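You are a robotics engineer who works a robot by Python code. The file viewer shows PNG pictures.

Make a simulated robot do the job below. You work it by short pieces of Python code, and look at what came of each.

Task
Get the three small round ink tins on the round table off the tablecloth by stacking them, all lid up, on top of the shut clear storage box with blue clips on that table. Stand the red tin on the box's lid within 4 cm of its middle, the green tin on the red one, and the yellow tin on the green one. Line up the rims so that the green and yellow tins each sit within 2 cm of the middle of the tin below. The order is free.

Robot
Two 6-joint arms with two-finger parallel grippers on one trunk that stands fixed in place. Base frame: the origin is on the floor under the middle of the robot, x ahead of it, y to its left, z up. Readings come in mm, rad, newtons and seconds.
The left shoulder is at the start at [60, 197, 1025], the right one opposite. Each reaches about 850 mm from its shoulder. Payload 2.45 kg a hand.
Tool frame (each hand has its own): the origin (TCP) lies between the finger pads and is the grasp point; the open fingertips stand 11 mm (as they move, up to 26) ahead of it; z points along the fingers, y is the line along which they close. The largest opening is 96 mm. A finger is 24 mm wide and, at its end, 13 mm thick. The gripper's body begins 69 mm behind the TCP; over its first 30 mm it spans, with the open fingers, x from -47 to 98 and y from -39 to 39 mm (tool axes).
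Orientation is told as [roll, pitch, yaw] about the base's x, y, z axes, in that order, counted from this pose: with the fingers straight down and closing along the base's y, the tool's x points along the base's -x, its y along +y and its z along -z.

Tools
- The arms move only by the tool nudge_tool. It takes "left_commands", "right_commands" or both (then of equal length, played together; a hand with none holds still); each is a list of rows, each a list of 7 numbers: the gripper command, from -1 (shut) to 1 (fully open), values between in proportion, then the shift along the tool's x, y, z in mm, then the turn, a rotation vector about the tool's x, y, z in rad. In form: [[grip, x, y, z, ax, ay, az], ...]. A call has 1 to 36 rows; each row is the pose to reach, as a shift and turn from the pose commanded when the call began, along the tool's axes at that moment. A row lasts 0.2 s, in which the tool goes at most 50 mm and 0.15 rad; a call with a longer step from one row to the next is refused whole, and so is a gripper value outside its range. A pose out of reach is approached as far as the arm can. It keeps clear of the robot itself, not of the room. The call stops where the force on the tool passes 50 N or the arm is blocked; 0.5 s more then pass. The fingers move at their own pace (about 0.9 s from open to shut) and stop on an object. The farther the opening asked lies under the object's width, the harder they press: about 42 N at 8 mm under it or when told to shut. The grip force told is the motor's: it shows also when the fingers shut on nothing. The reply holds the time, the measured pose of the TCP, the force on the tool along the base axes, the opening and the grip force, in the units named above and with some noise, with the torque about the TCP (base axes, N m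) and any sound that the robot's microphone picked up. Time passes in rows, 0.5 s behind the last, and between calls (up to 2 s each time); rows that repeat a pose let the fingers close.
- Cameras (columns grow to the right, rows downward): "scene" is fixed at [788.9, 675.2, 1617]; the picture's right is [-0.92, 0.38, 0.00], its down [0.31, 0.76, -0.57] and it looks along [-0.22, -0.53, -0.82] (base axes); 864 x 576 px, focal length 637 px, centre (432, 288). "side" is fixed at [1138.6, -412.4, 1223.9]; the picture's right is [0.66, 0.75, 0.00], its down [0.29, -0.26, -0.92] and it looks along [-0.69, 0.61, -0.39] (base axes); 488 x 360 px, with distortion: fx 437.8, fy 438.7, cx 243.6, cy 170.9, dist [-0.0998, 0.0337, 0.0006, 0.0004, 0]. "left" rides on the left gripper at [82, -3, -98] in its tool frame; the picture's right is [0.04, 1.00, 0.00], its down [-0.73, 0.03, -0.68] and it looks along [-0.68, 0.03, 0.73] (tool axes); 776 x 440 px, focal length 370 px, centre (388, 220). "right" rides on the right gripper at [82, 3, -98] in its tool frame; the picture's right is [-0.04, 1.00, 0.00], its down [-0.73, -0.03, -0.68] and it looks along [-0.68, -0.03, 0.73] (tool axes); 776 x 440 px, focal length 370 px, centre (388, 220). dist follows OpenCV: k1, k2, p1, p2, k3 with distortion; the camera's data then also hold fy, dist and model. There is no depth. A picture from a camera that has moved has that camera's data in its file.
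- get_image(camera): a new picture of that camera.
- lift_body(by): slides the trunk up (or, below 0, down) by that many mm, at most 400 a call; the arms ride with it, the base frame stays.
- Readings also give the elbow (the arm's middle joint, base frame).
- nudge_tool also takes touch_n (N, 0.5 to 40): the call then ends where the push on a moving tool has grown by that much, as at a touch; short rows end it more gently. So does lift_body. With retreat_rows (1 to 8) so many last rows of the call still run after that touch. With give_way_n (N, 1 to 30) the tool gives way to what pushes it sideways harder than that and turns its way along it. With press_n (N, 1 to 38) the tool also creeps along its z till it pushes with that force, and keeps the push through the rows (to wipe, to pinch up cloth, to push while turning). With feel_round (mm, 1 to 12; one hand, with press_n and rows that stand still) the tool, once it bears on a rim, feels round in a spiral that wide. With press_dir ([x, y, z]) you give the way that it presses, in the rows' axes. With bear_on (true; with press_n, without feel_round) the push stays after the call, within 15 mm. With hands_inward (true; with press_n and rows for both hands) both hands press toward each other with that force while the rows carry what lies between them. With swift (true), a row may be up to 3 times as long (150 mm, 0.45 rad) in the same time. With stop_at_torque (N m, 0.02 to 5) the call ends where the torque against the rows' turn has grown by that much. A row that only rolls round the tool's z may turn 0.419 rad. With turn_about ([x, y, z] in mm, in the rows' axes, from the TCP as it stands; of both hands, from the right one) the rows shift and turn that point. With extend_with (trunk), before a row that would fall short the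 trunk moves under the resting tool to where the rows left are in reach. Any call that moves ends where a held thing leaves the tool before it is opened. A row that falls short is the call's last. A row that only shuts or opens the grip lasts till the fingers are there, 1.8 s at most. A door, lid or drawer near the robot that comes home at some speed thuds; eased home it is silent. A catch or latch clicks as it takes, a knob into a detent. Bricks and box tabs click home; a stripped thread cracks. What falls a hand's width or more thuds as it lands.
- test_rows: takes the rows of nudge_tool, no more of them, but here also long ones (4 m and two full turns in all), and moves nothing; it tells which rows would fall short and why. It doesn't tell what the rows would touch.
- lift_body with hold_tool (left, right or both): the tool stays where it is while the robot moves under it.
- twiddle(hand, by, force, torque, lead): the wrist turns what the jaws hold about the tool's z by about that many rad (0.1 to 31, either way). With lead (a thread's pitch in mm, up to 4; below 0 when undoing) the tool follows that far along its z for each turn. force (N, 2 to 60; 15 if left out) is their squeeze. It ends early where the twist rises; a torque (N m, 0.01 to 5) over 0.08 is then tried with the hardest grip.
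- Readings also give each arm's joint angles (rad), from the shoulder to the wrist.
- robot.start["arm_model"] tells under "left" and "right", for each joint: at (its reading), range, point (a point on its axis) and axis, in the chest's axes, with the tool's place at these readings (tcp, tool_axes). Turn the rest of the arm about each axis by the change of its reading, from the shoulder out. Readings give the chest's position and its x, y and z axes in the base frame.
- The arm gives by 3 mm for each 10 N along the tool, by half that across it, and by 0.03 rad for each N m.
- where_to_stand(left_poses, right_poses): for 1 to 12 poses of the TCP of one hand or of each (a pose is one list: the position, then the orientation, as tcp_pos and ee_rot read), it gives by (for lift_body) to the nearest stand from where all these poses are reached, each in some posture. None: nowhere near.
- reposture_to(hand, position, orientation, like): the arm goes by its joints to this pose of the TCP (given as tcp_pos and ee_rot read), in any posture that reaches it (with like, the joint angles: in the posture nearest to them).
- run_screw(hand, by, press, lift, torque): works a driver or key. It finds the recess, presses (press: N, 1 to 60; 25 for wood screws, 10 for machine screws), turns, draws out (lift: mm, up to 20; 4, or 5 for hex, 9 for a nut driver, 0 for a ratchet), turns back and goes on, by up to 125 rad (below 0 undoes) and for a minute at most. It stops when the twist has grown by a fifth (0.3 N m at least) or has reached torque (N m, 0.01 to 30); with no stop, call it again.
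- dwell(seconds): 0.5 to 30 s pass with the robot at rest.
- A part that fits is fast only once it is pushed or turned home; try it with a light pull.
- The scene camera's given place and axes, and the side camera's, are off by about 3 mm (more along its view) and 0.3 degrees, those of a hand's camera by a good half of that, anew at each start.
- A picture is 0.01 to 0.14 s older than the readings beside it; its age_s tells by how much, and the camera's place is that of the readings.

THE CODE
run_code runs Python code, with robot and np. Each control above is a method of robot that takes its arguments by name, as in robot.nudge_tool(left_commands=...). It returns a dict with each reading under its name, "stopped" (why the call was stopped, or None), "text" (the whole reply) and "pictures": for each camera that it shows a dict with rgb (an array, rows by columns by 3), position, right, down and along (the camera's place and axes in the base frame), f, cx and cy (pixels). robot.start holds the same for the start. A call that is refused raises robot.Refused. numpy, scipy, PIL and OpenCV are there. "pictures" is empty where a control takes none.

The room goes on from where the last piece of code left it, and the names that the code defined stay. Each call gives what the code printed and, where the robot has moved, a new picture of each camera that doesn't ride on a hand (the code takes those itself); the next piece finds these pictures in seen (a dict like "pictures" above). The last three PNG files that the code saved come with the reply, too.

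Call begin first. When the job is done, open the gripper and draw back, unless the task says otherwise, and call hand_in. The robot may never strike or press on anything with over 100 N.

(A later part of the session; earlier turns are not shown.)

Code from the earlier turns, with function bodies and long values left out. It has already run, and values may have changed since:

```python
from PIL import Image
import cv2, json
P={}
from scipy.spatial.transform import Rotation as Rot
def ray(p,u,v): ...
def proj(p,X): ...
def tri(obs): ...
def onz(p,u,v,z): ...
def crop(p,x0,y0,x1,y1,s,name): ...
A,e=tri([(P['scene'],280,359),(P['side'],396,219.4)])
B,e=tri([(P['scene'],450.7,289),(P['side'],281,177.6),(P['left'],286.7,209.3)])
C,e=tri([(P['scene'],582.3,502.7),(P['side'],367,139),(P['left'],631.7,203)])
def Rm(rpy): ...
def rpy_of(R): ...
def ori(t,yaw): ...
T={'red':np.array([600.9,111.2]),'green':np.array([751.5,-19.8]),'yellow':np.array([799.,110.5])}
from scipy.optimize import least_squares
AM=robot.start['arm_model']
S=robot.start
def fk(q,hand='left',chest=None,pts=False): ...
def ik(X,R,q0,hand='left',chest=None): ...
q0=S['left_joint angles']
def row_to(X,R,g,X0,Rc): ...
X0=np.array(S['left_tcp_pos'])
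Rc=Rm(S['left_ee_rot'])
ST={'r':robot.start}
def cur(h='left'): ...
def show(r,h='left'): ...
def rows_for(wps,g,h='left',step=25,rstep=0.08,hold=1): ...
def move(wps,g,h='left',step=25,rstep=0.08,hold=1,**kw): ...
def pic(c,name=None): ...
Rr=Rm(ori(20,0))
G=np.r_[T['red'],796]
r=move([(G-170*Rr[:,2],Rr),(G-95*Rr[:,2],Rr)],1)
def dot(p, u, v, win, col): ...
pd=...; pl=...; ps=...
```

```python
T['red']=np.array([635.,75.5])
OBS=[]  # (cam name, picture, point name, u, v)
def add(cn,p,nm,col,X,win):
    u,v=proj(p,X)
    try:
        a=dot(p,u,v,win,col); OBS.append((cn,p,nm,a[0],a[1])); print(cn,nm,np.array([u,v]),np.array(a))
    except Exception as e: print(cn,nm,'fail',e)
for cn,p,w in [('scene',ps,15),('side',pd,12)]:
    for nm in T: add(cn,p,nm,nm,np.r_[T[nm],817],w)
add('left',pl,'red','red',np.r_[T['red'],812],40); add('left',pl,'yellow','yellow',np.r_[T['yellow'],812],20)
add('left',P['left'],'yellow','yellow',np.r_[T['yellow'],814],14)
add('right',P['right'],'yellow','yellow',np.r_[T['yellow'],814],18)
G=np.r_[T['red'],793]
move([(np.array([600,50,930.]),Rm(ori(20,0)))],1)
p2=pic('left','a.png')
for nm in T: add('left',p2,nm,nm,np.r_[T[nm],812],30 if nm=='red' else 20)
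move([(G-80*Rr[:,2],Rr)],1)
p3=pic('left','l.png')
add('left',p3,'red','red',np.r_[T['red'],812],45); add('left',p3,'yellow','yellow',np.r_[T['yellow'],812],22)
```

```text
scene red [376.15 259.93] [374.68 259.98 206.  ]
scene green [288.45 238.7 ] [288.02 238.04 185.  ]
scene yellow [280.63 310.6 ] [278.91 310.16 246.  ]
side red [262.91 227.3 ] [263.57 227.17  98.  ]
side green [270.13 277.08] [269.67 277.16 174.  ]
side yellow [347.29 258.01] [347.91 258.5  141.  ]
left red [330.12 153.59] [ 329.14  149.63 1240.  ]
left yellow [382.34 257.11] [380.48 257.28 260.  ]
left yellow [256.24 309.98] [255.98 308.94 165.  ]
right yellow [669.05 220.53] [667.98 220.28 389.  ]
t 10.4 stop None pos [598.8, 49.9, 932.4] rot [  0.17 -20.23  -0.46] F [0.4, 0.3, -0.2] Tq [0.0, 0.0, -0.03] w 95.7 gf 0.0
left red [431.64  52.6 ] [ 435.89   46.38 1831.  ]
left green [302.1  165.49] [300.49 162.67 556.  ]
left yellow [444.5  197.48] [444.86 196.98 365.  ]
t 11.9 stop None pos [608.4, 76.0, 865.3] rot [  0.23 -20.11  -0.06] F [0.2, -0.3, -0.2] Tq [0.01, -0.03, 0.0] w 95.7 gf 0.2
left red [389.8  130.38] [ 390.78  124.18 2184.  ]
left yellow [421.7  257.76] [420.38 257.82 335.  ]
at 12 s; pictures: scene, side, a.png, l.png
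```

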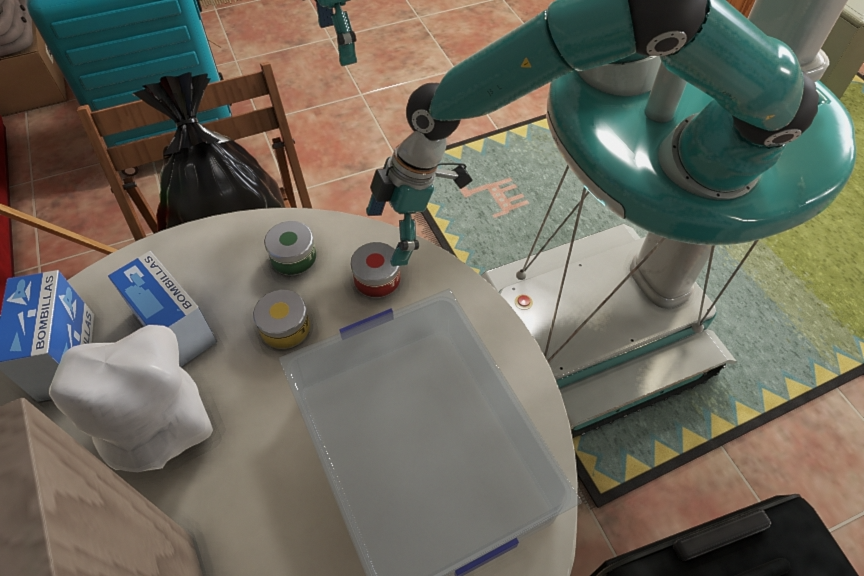

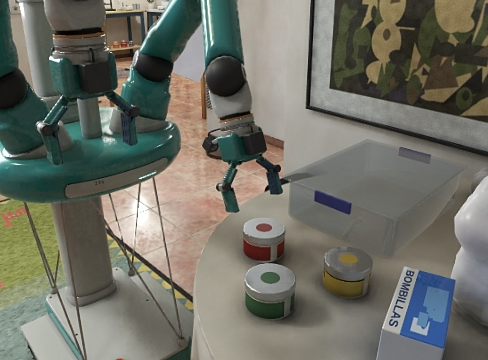

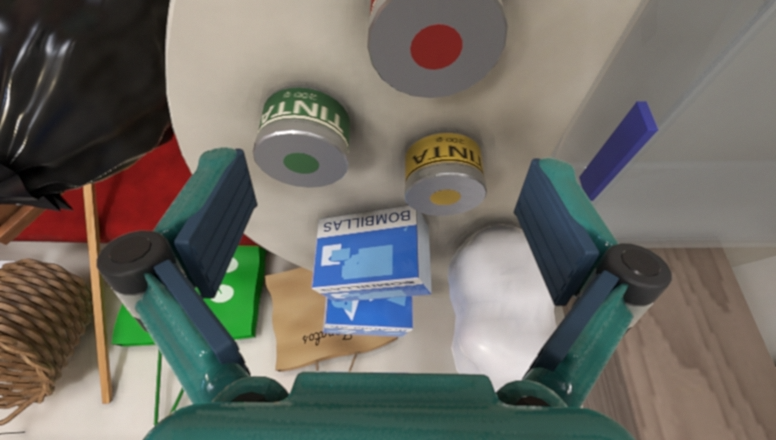

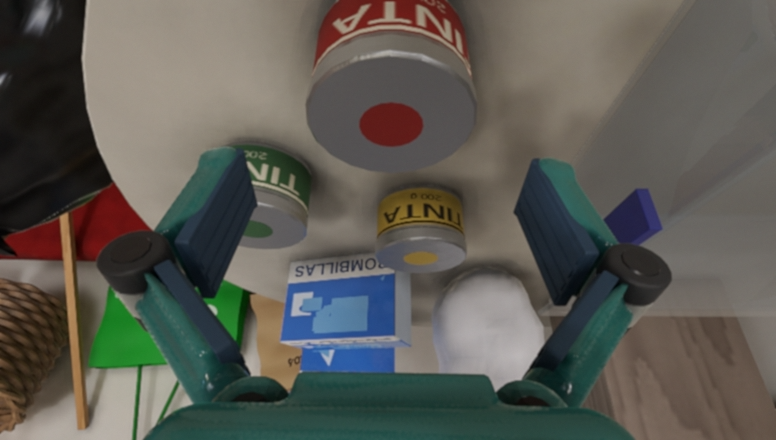

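```python
CAMS=['scene','side','left','right']
def corr(p,d):
    q=dict(p); M=np.array([p['right'],p['down'],p['along']]).T
    M2=M@Rot.from_rotvec(d[3:]).as_matrix()
    q['position']=p['position']+M@d[:3]; q['right'],q['down'],q['along']=M2.T; return q
BOBS=[('scene',P['scene'],'A',280,359),('side',P['side'],'A',396,219.4),('scene',P['scene'],'B',450.7,289),('side',P['side'],'B',281,177.6),('left',P['left'],'B',286.7,209.3),('scene',P['scene'],'C',582.3,502.7),('side',P['side'],'C',367,139),('left',P['left'],'C',631.7,203)]
def ba():
    names=['red','green','yellow']
    sig=np.array([[3,3,5,.005,.005,.005]]*2+[[1.8,1.8,2.5,.003,.003,.003]]*2)
    def unpack(v):
        pts={n:np.r_[v[2*i:2*i+2],v[6]] for i,n in enumerate(names)}
        pts.update({n:np.r_[v[7+2*i:9+2*i],v[13]] for i,n in enumerate('ABC')})
        return pts,v[14:].reshape(4,6)*sig
    def f(v):
        pts,d=unpack(v); res=[]
        for cn,p,nm,u,vv in OBS: res+=list((proj(corr(p,d[CAMS.index(cn)]),pts[nm])-[u,vv])/(0.4 if cn in('scene','side') else 0.9))
        for cn,p,nm,u,vv in BOBS: res+=list((proj(corr(p,d[CAMS.index(cn)]),pts[nm])-[u+0,vv+0]+0.5)/1.2)
        return np.r_[res,v[14:]]
    v0=np.r_[T['red'],T['green'],T['yellow'],814,A[:2],B[:2],C[:2],857,np.zeros(24)]
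    s=least_squares(f,v0); pts,d=unpack(s.x); print(s.fun); print(s.cost); return pts,{c:d[i] for i,c in enumerate(CAMS)}
pts,DC=ba(); print(pts); print({k:(v[:3],np.degrees(v[3:])) for k,v in DC.items()})
print('box mid',(pts['A']+pts['C'])/2)
def overlay(p,cn,circles,box,s,name):
    q=corr(p,DC[cn]); x0,y0,x1,y1=box
    im=cv2.resize(p['rgb'][y0:y1,x0:x1],None,fx=s,fy=s,interpolation=cv2.INTER_CUBIC)
    a=np.linspace(0,2*np.pi,60,endpoint=False)
    for c,r_,col in circles:
        uv=proj(q,np.array(c)+np.c_[r_*np.cos(a),r_*np.sin(a),0*a])
        for u,v in uv: cv2.circle(im,(int((u-x0+.5)*s),int((v-y0+.5)*s)),1,col,-1)
    Image.fromarray(im).save(name)
cs=[]
for n in ['red','green','yellow']:
    cs+=[(pts[n],38.5,(0,255,255)),(pts[n]-[0,0,50],37.5,(255,0,255))]
overlay(pl,'left',cs,(230,20,450,290),4,'a.png')
overlay(pd,'side',cs,(230,200,390,330),7,'b.png')
```

```text
[ 0.92  0.14 -0.13  0.25 -0.69 -0.3  -0.3   0.1   0.16 -0.23 -0.23  0.02
  0.93  0.14  1.03 -0.24 -0.83 -0.2  -0.   -0.24 -1.94 -0.24 -0.41 -0.3
 -0.58 -0.2   0.68  0.69  0.81 -0.1   0.17  0.01  0.09  0.36 -0.19  0.38
  0.81 -0.34 -0.44 -0.49  0.1  -0.52  0.04  0.63  0.4   0.48  0.51 -0.08
 -0.01 -0.34  0.7  -0.   -0.37  0.14  0.52 -0.54 -0.37  0.7  -0.05  0.49
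  0.89  0.35 -0.46 -0.3  -0.01 -0.42  0.01  0.3  -0.01 -0.22]
8.600177709144573
{'red': array([631.84,  75.74, 812.98]), 'green': array([747.33, -20.69, 812.98]), 'yellow': array([797.32, 109.04, 812.98]), 'A': array([815.71, 214.63, 853.97]), 'B': array([556.89, 198.17, 853.97]), 'C': array([535.42, 538.93, 853.97])}
{'scene': (array([ 1.53, -0.25, -0.04]), array([-0.1,  0.2, -0. ])), 'side': (array([-1.11,  0.41,  2.58]), array([-0.15, -0.11,  0.2 ])), 'left': (array([-0.09,  0.89,  2.21]), array([ 0.06, -0.08, -0.05])), 'right': (array([-0.01, -0.76,  0.01]), array([ 0.05, -0.  , -0.04]))}
box mid [675.56 376.78 853.97]
at 12 s; pictures: a.png, b.png
```

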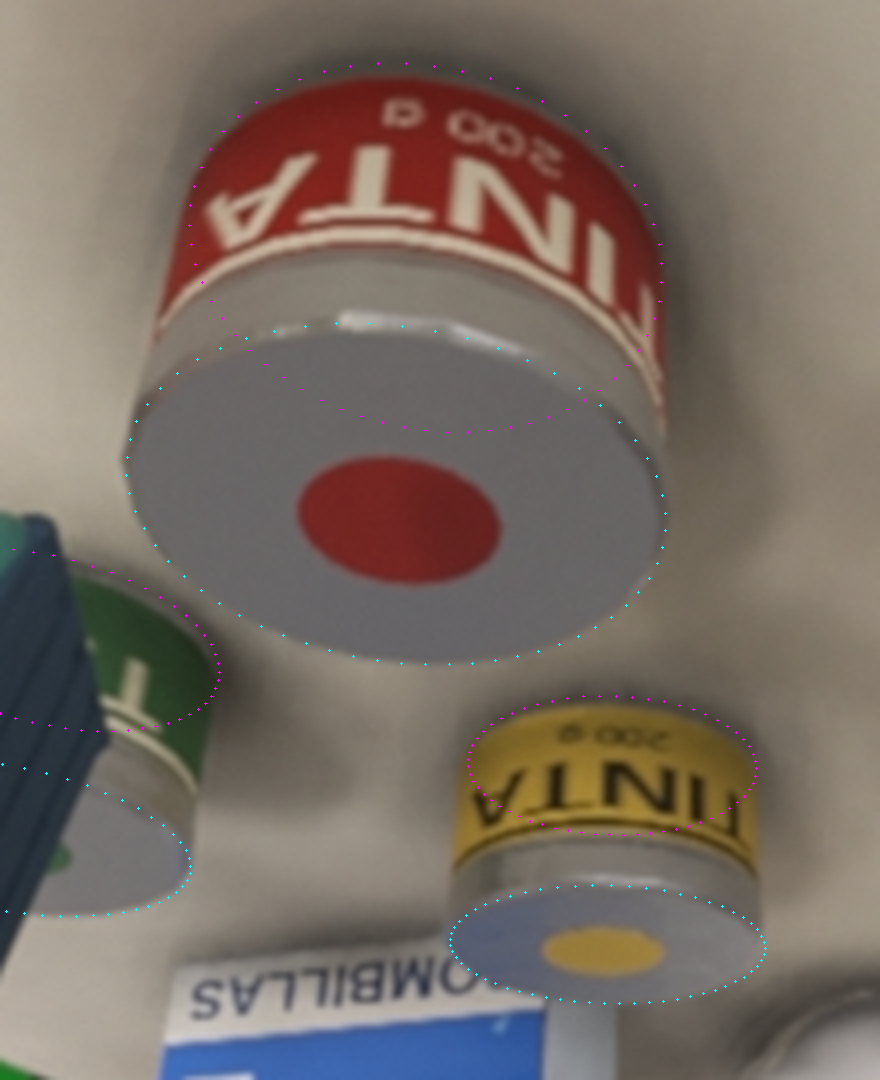

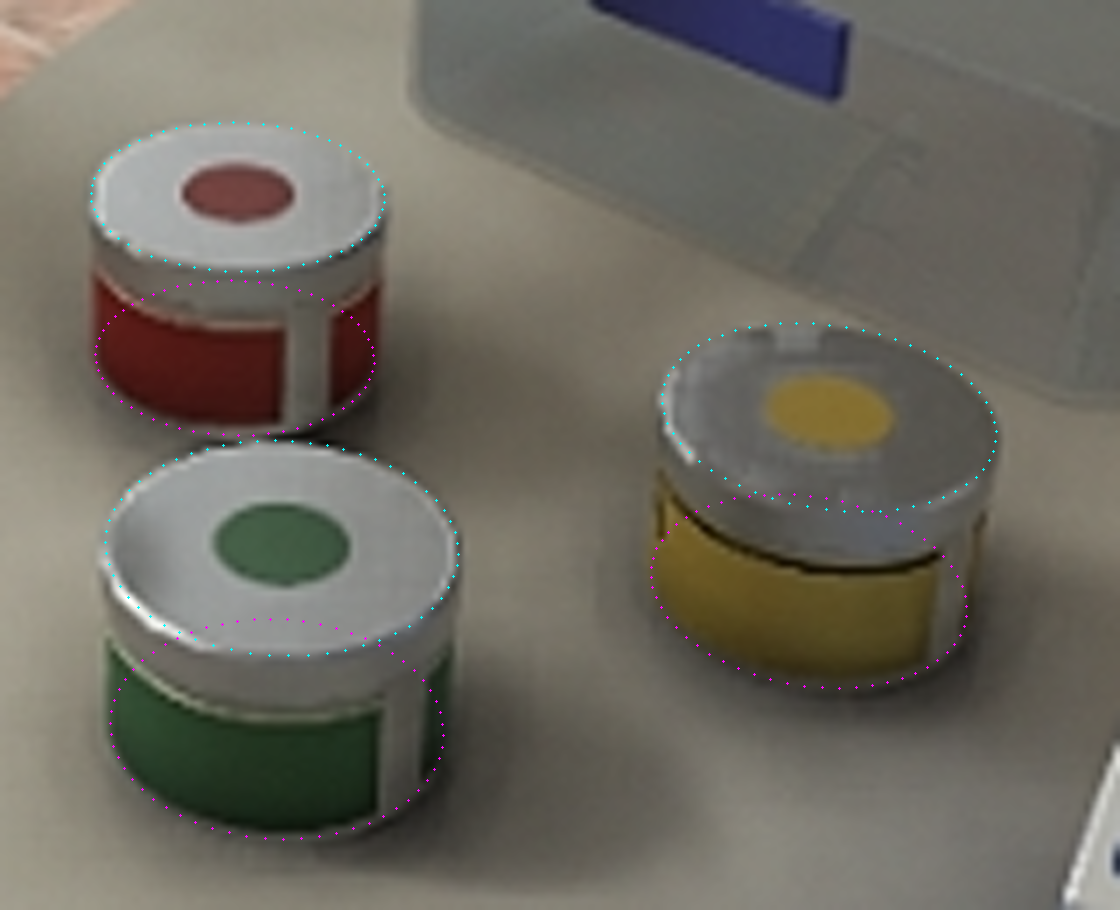

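```python
for n in T: T[n]=pts[n][:2].copy()
BOX=((pts['A']+pts['C'])/2)[:2]
def cpic(c,name=None): return corr(pic(c,name),DC[c])
def locate(p,col,X,win):
    u,v=proj(p,X); a=dot(p,u,v,win,col); return onz(p,a[0],a[1],X[2])
p=cpic('left'); X=locate(p,'red',np.r_[T['red'],813],45); print(X)
assert np.linalg.norm(X[:2]-T['red'])<3
G=np.r_[T['red'],791]
move([(G-45*Rr[:,2],Rr),(G,Rr)],1,step=10,touch_n=5)
p=cpic('left','l.png')
```

```text
[631.42  75.42 813.  ]
t 15.4 stop None pos [632.9, 74.1, 794.0] rot [ -0.46 -19.71   0.23] F [0.6, -0.8, -0.2] Tq [0.01, 0.02, 0.0] w 95.7 gf 0.1
at 15 s; pictures: scene, side, l.png
```

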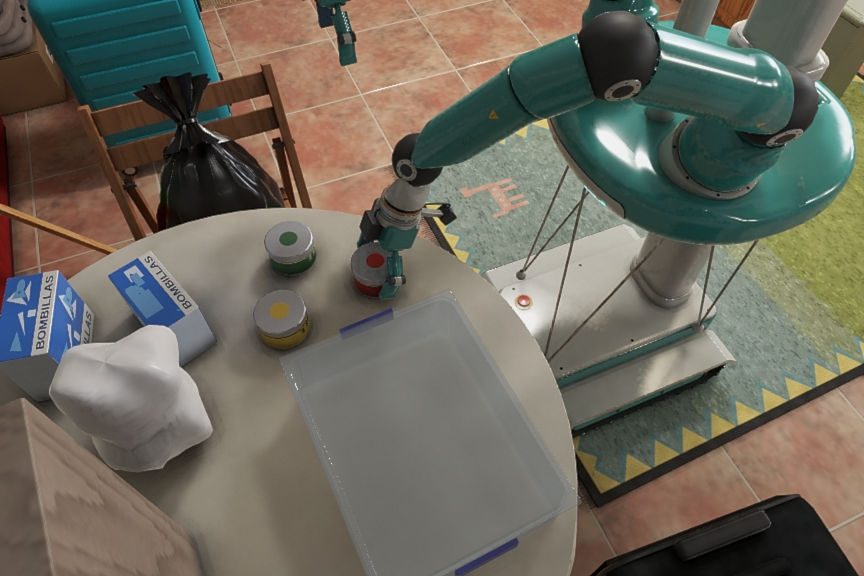

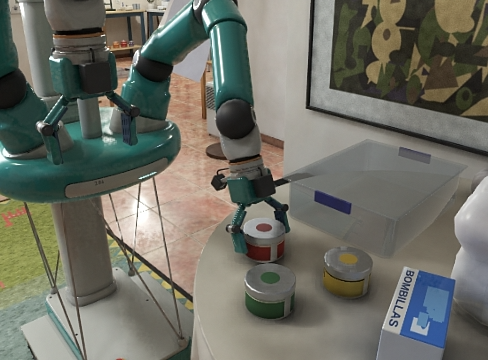

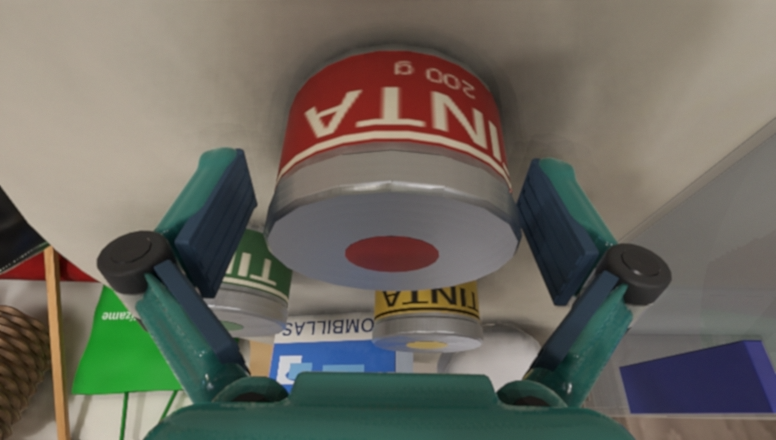

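```python
X=locate(p,'red',np.r_[T['red'],813],60); print(X)
move([(np.r_[632,76,791],Rr)],1,hold=2)
def grip(w,h='left',n=4):
    g=w/48-1
    r=robot.nudge_tool(**{h+'_commands':[[g,0,0,0,0,0,0]]*n}); ST['r']=r; show(r,h); return g
g=grip(70)
Xg,Rg=cur()
move([(Xg+[0,0,15],Rg)],g,step=6,hold=3)
p=cpic('left','l.png')
crop(pic('side'),200,150,330,290,6,'a.png')
```

```text
[630.37  76.44 813.  ]
t 16.3 stop None pos [630.6, 77.5, 790.5] rot [  0.11 -19.88   0.  ] F [-0.8, -0.1, 0.4] Tq [-0.03, -0.03, -0.02] w 95.7 gf 0.1
t 17.7 stop None pos [630.8, 77.5, 789.6] rot [  0.11 -19.77   0.  ] F [0.1, 2.6, 0.7] Tq [0.01, -0.02, 0.03] w 77.4 gf 32.6
t 19.4 stop None pos [631.0, 77.0, 803.9] rot [  0.29 -20.23   0.  ] F [-0.3, -0.5, -2.3] Tq [0.03, 0.02, 0.0] w 77.4 gf 33.3
at 19 s; pictures: scene, side, l.png, a.png
```

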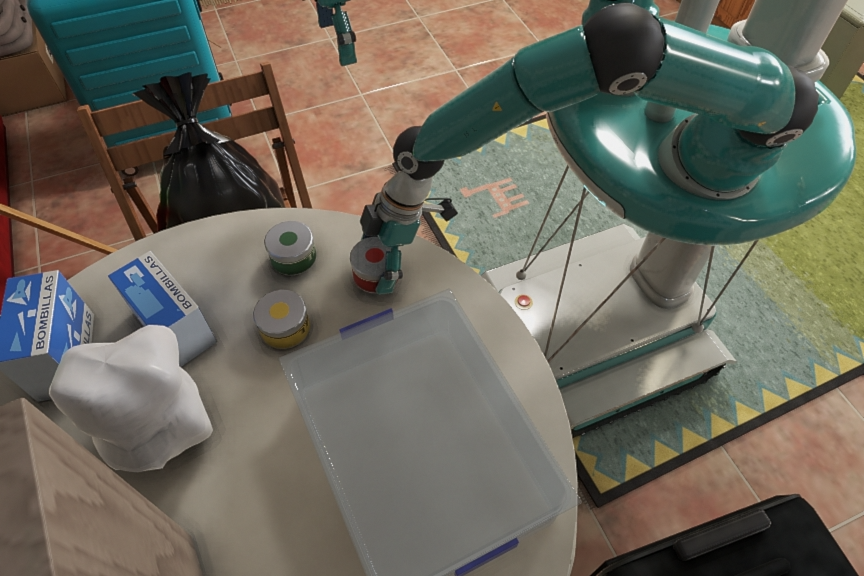

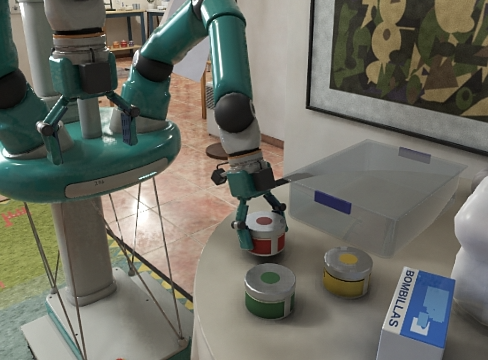

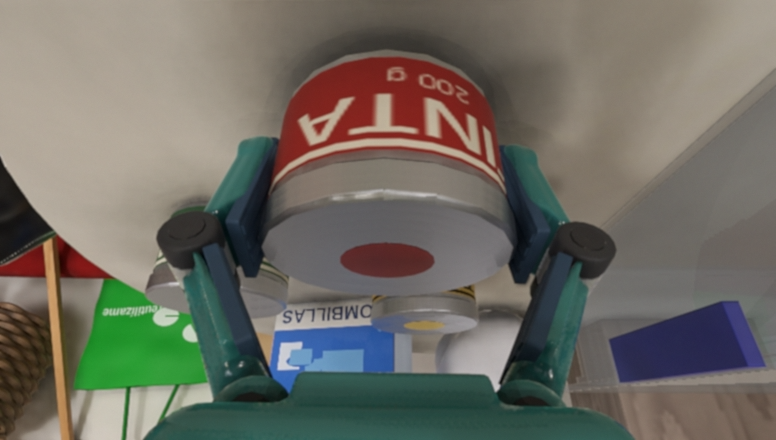

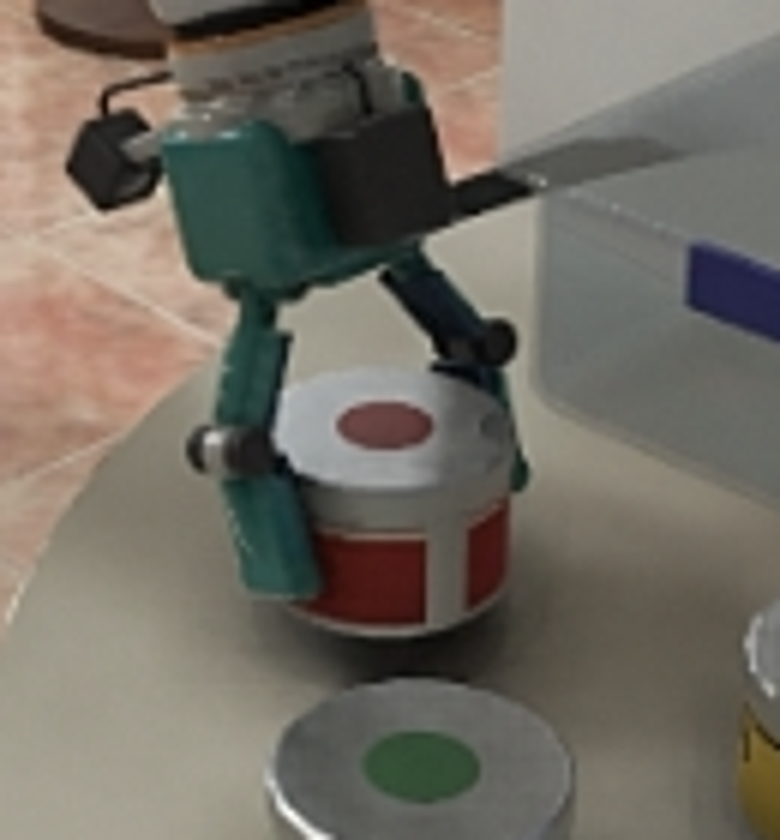

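```python
Rb=Rm(ori(20,10))
move([(np.r_[Xg[:2],925],Rr),(np.r_[BOX,925],Rb)],g,step=22,hold=2)
p=cpic('left','l.png')
def boxoverlay(cn,name,s=1):
    q=cpic(cn); im=cv2.resize(q['rgb'],None,fx=s,fy=s,interpolation=cv2.INTER_CUBIC)
    for X in [pts['A'],pts['B'],pts['C'],pts['A']+pts['C']-pts['B'],np.r_[BOX,854]]:
        u,v=proj(q,X); cv2.circle(im,(int((u+.5)*s),int((v+.5)*s)),4,(255,0,255),1)
    Image.fromarray(im).save(name)
boxoverlay('scene','a.png',2)
```

```text
t 25.3 stop None pos [676.4, 376.4, 925.5] rot [ -0.29 -19.82   9.8 ] F [0.2, 0.6, -1.3] Tq [-0.01, -0.01, 0.01] w 77.4 gf 32.9
at 25 s; pictures: scene, side, l.png, a.png
```

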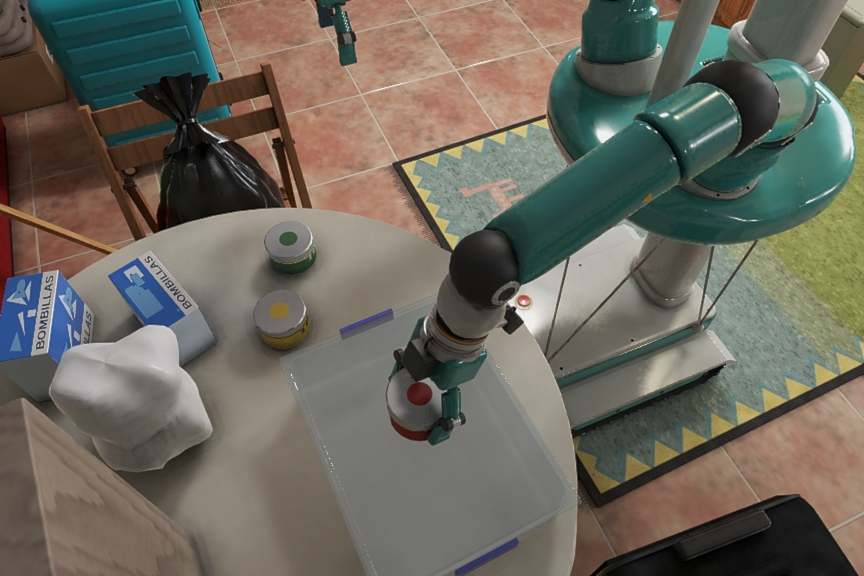

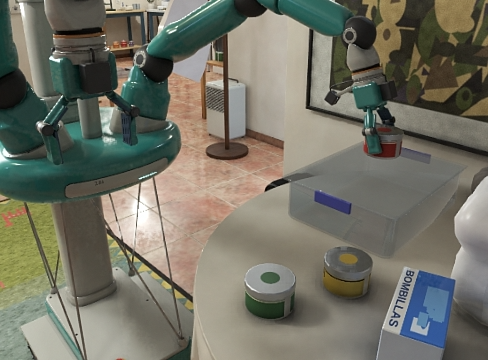

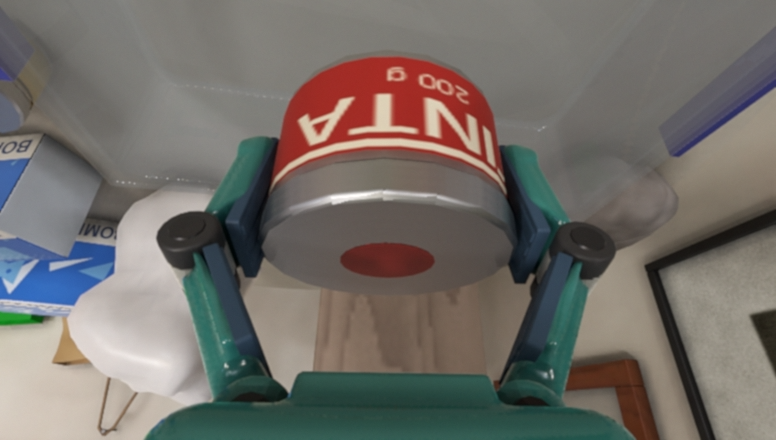

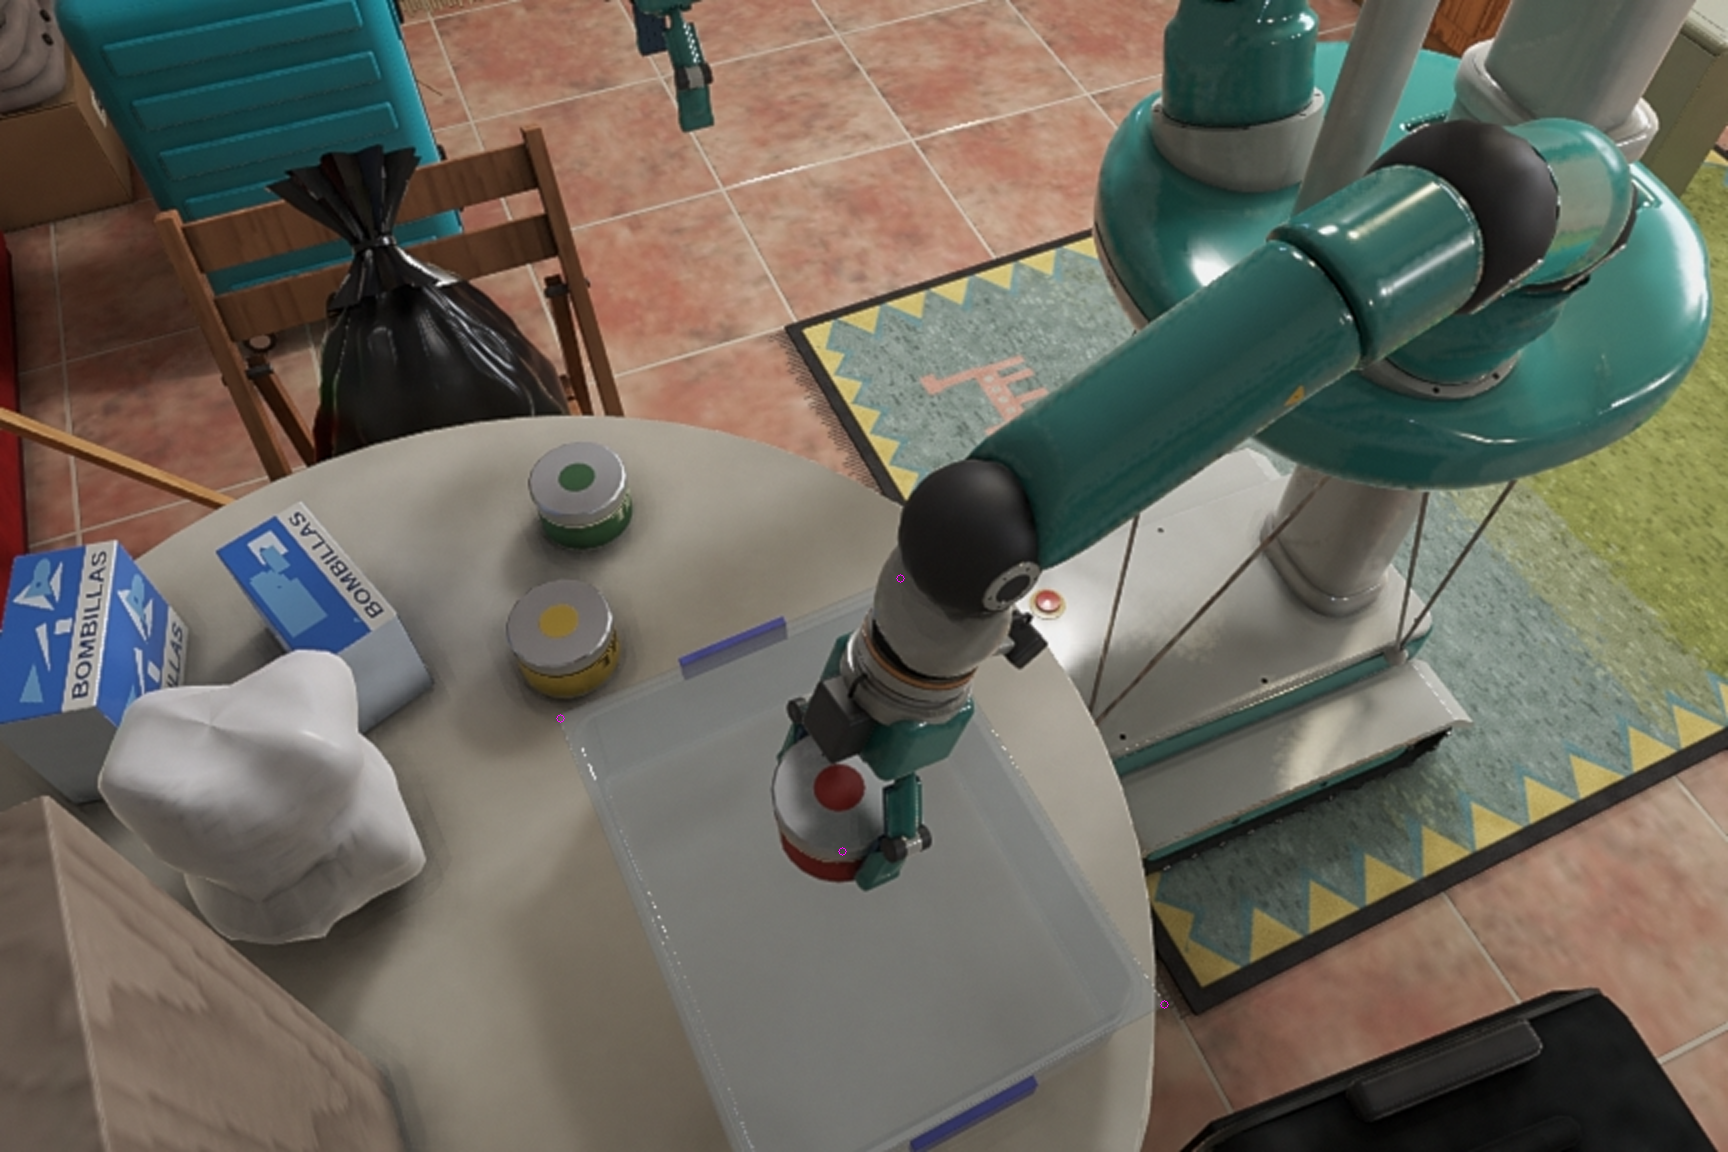

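```python
move([(np.r_[BOX,893],Rb)],g,step=12,touch_n=4)
X0,R0c=cur()
move([(X0-[0,0,20],R0c)],g,step=2,touch_n=3)
ST['r']=robot.dwell(seconds=0.6); show(ST['r'])
p=cpic('left','l.png')
```

```text
t 27.0 stop None pos [675.2, 377.5, 892.9] rot [  0.29 -20.11  10.08] F [0.3, 0.3, -2.3] Tq [0.02, -0.02, -0.03] w 77.4 gf 33.2
t 29.0 stop stopped in row 8 (left hand): the force on the tool changed by as much as was asked; the commanded pose now lies on the row's line, as far along as the tool got pos [676.1, 377.2, 885.9] rot [  0.23 -19.94  10.26] F [0.2, 0.8, -0.4] Tq [-0.06, -0.02, 0.01] w 77.4 gf 32.8
t 29.6 stop None pos [676.0, 377.2, 885.9] rot [  0.23 -19.94  10.26] F [0.8, 0.1, -0.8] Tq [-0.01, -0.02, 0.02] w 77.4 gf 32.4
at 30 s; pictures: scene, side, l.png
```

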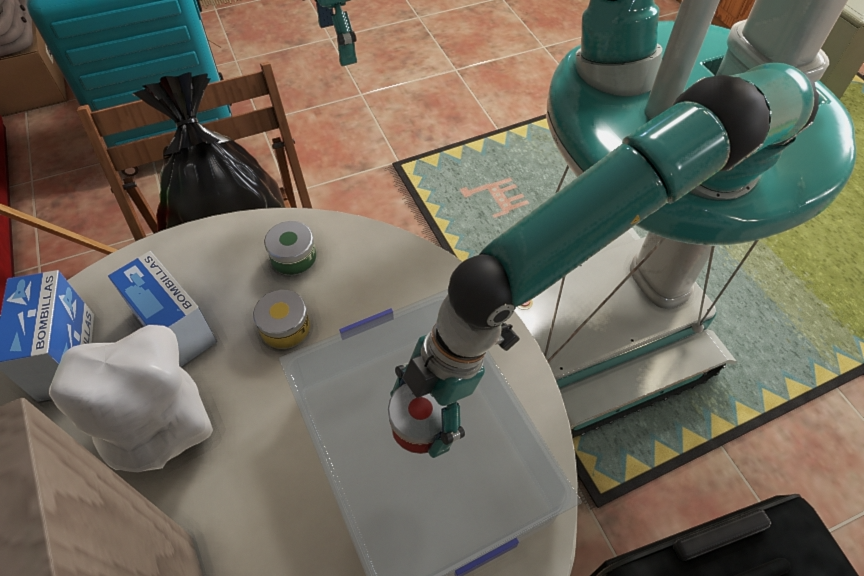

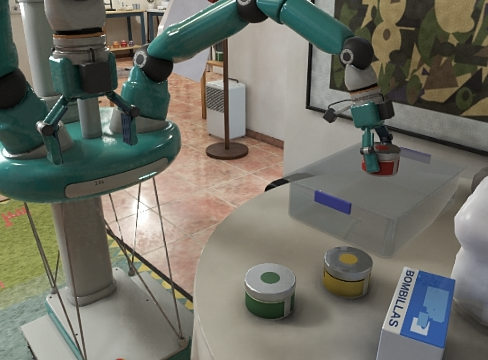

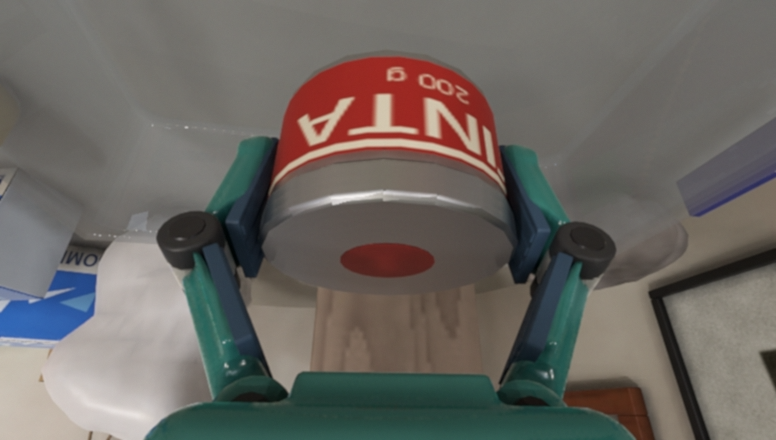

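```python
X0,R0c=cur()
move([(X0-[0,0,1.5],R0c)],g,step=1,hold=4)
```

```text
t 30.9 stop None pos [674.0, 377.5, 885.1] rot [  0.11 -19.94  10.26] F [0.5, 1.3, 2.1] Tq [-0.09, 0.02, 0.0] w 77.4 gf 32.5
at 31 s; pictures: scene, side
```

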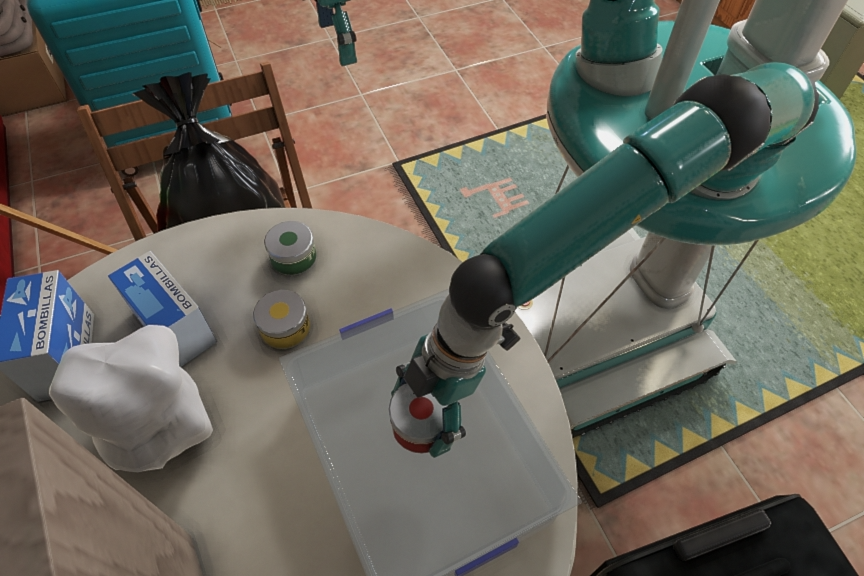

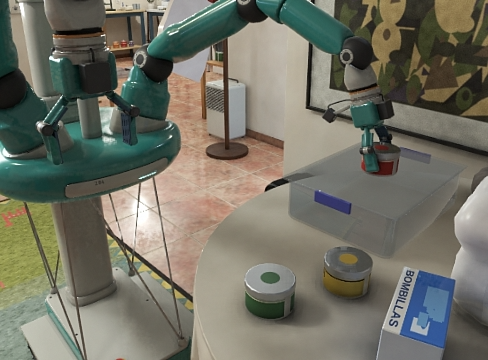

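```python
grip(96,n=3)
X0,R0c=cur()
move([(X0-95*R0c[:,2],R0c)],1,step=15)
p=cpic('left','a.png')
RED=locate(p,'red',np.r_[BOX,908.5],45); print('red on box',RED)
Rg=Rm(ori(35,-17)); G=np.r_[T['green'],791]
move([(np.array([665,60,960.]),Rg),(G-90*Rg[:,2],Rg)],1,step=25)
p=cpic('left','l.png')
print(locate(p,'green',np.r_[T['green'],813],45), T['green'])
```

```text
t 32.4 stop None pos [675.7, 376.9, 883.3] rot [  0.06 -19.82  10.26] F [-0.3, 0.3, 0.0] Tq [-0.03, -0.03, 0.03] w 95.6 gf 0.1
t 34.5 stop None pos [642.8, 371.2, 973.3] rot [  0.06 -20.11  10.14] F [0.4, -1.4, -0.3] Tq [-0.01, -0.03, 0.0] w 95.6 gf 0.0
red on box [675.57 377.45 908.5 ]
t 39.8 stop None pos [698.4, -5.9, 863.6] rot [  0.29 -34.61 -17.02] F [-0.3, -0.1, -0.3] Tq [0.0, -0.01, -0.01] w 95.6 gf 0.1
[745.63 -19.77 813.  ] [747.33 -20.69]
at 40 s; pictures: scene, side, a.png, l.png
```

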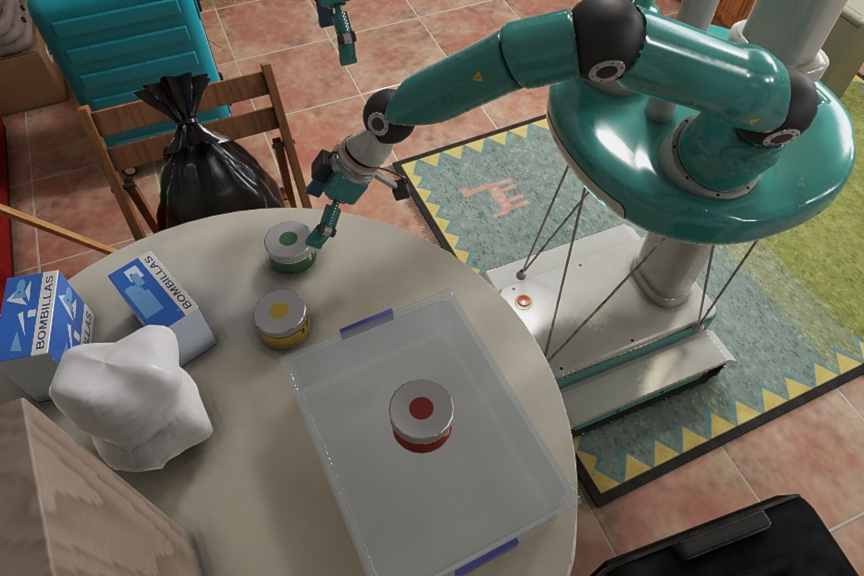

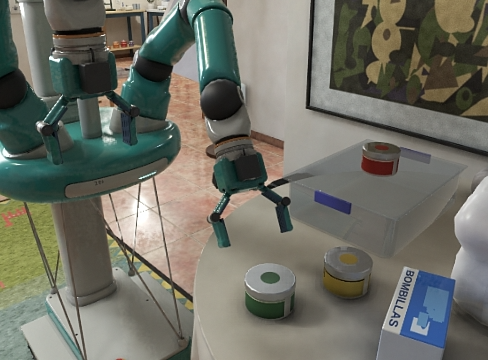

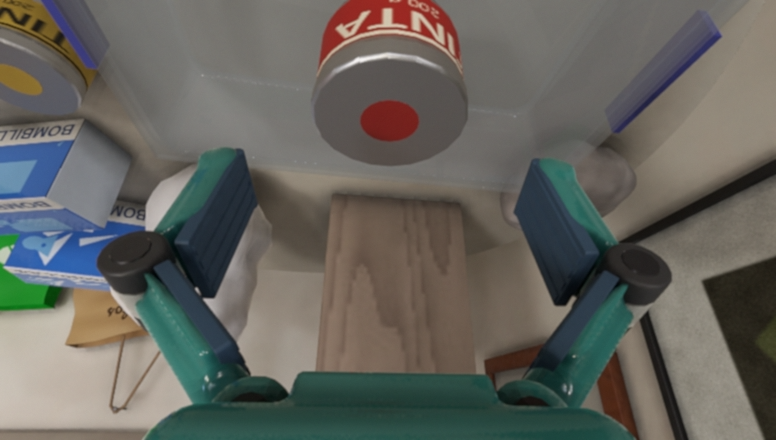

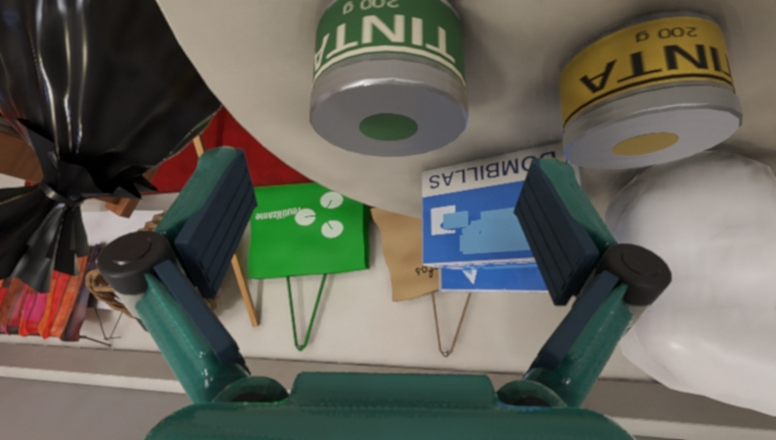

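```python
T['green']=np.array([746.7,-20.3]); G=np.r_[T['green'],790.5]
move([(G-45*Rg[:,2],Rg)],1,step=10,touch_n=5)
p=cpic('left'); X=locate(p,'green',np.r_[T['green'],813],50); print(X)
assert np.linalg.norm(X[:2]-T['green'])<5
move([(G,Rg)],1,step=8,touch_n=5)
p=cpic('left','l.png')
crop(pic('side'),190,160,380,340,5,'a.png')
```

```text
t 42.1 stop None pos [722.2, -14.3, 828.2] rot [  0.34 -35.07 -16.9 ] F [0.3, -0.4, 0.8] Tq [0.01, 0.0, -0.02] w 95.6 gf 0.0
[746.6  -19.78 813.  ]
t 44.8 stop None pos [746.1, -18.7, 790.7] rot [ -0.46 -35.29 -17.19] F [-0.2, -1.2, 0.4] Tq [0.04, 0.0, 0.0] w 95.6 gf 0.1
at 45 s; pictures: scene, side, l.png, a.png
```

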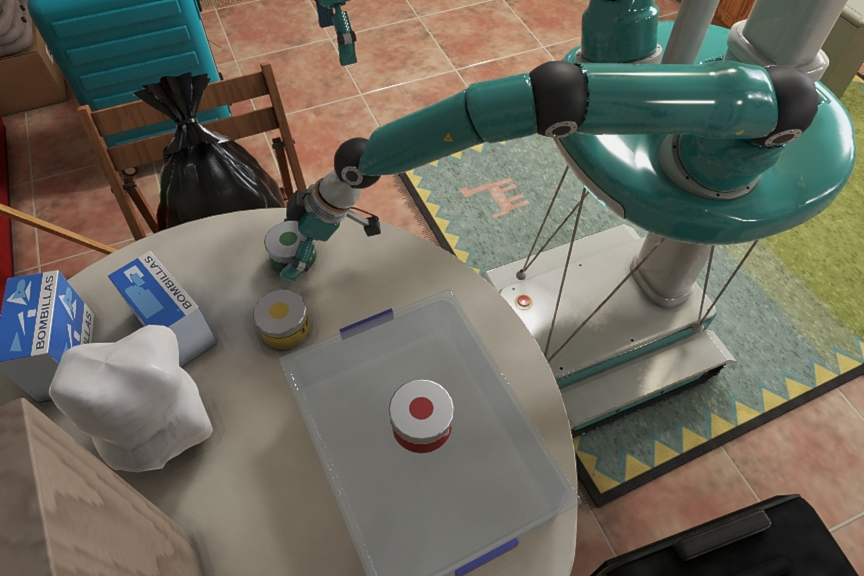

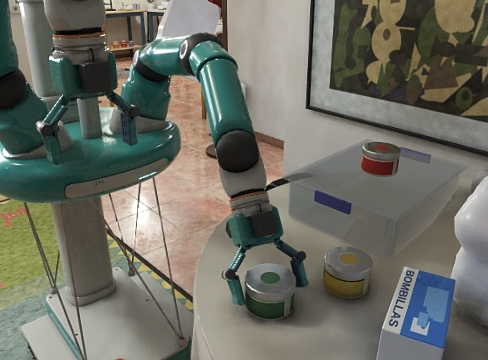

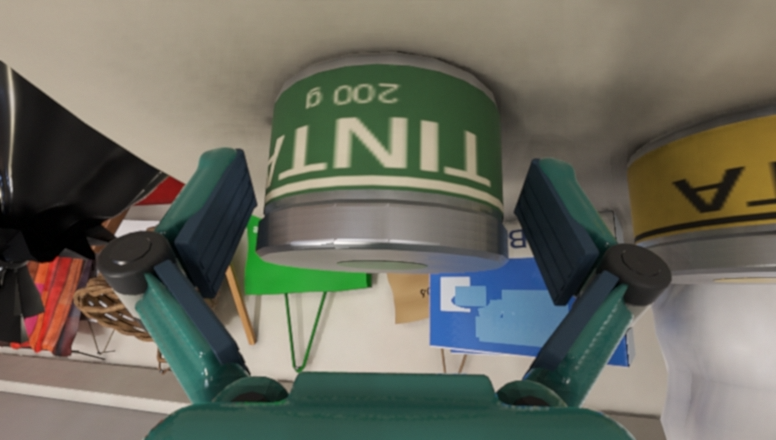

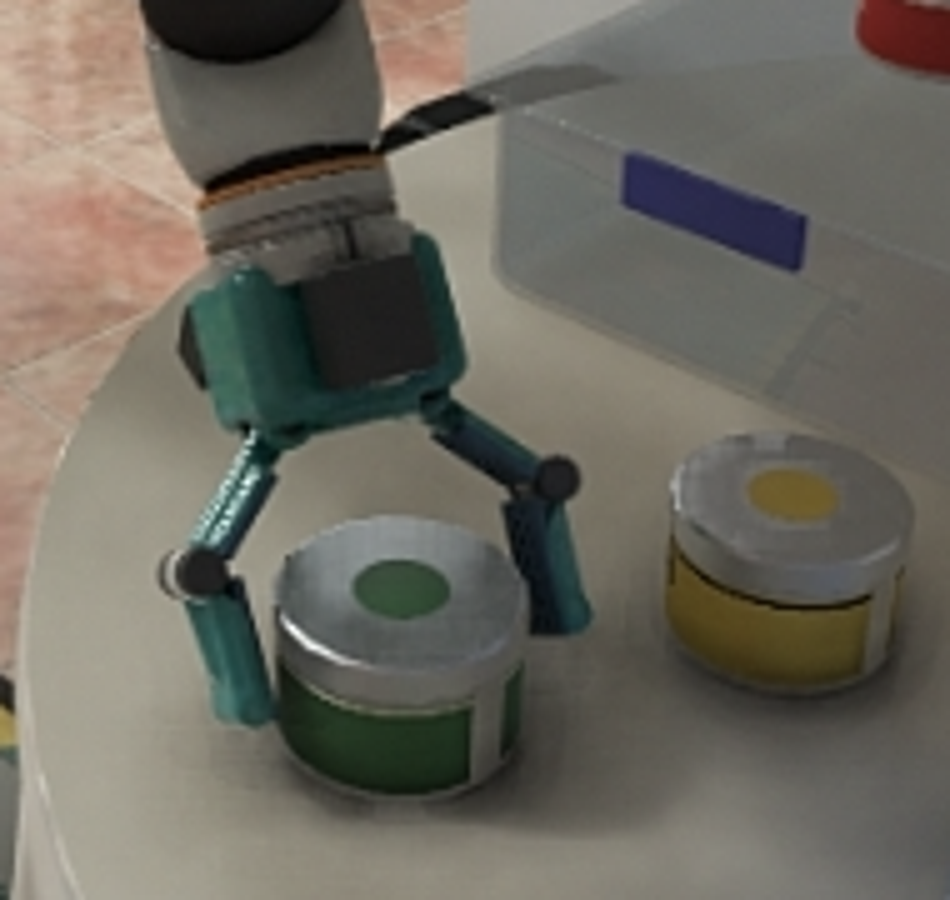

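```python
g=grip(70)
Xg,Rgc=cur()
move([(Xg+[0,0,18],Rgc)],g,step=6,hold=3)
pg=cpic('left','l.png')
crop(pic('side'),190,160,380,340,5,'a.png')
```

```text
t 46.4 stop None pos [747.4, -19.0, 790.1] rot [ -0.52 -35.29 -17.19] F [0.4, -2.2, 2.2] Tq [0.01, -0.01, 0.0] w 77.7 gf 33.1
t 47.9 stop None pos [745.1, -19.5, 809.2] rot [ -0.69 -35.29 -17.07] F [0.1, -0.6, -2.9] Tq [-0.02, -0.01, -0.02] w 77.7 gf 32.5
at 48 s; pictures: scene, side, l.png, a.png
```

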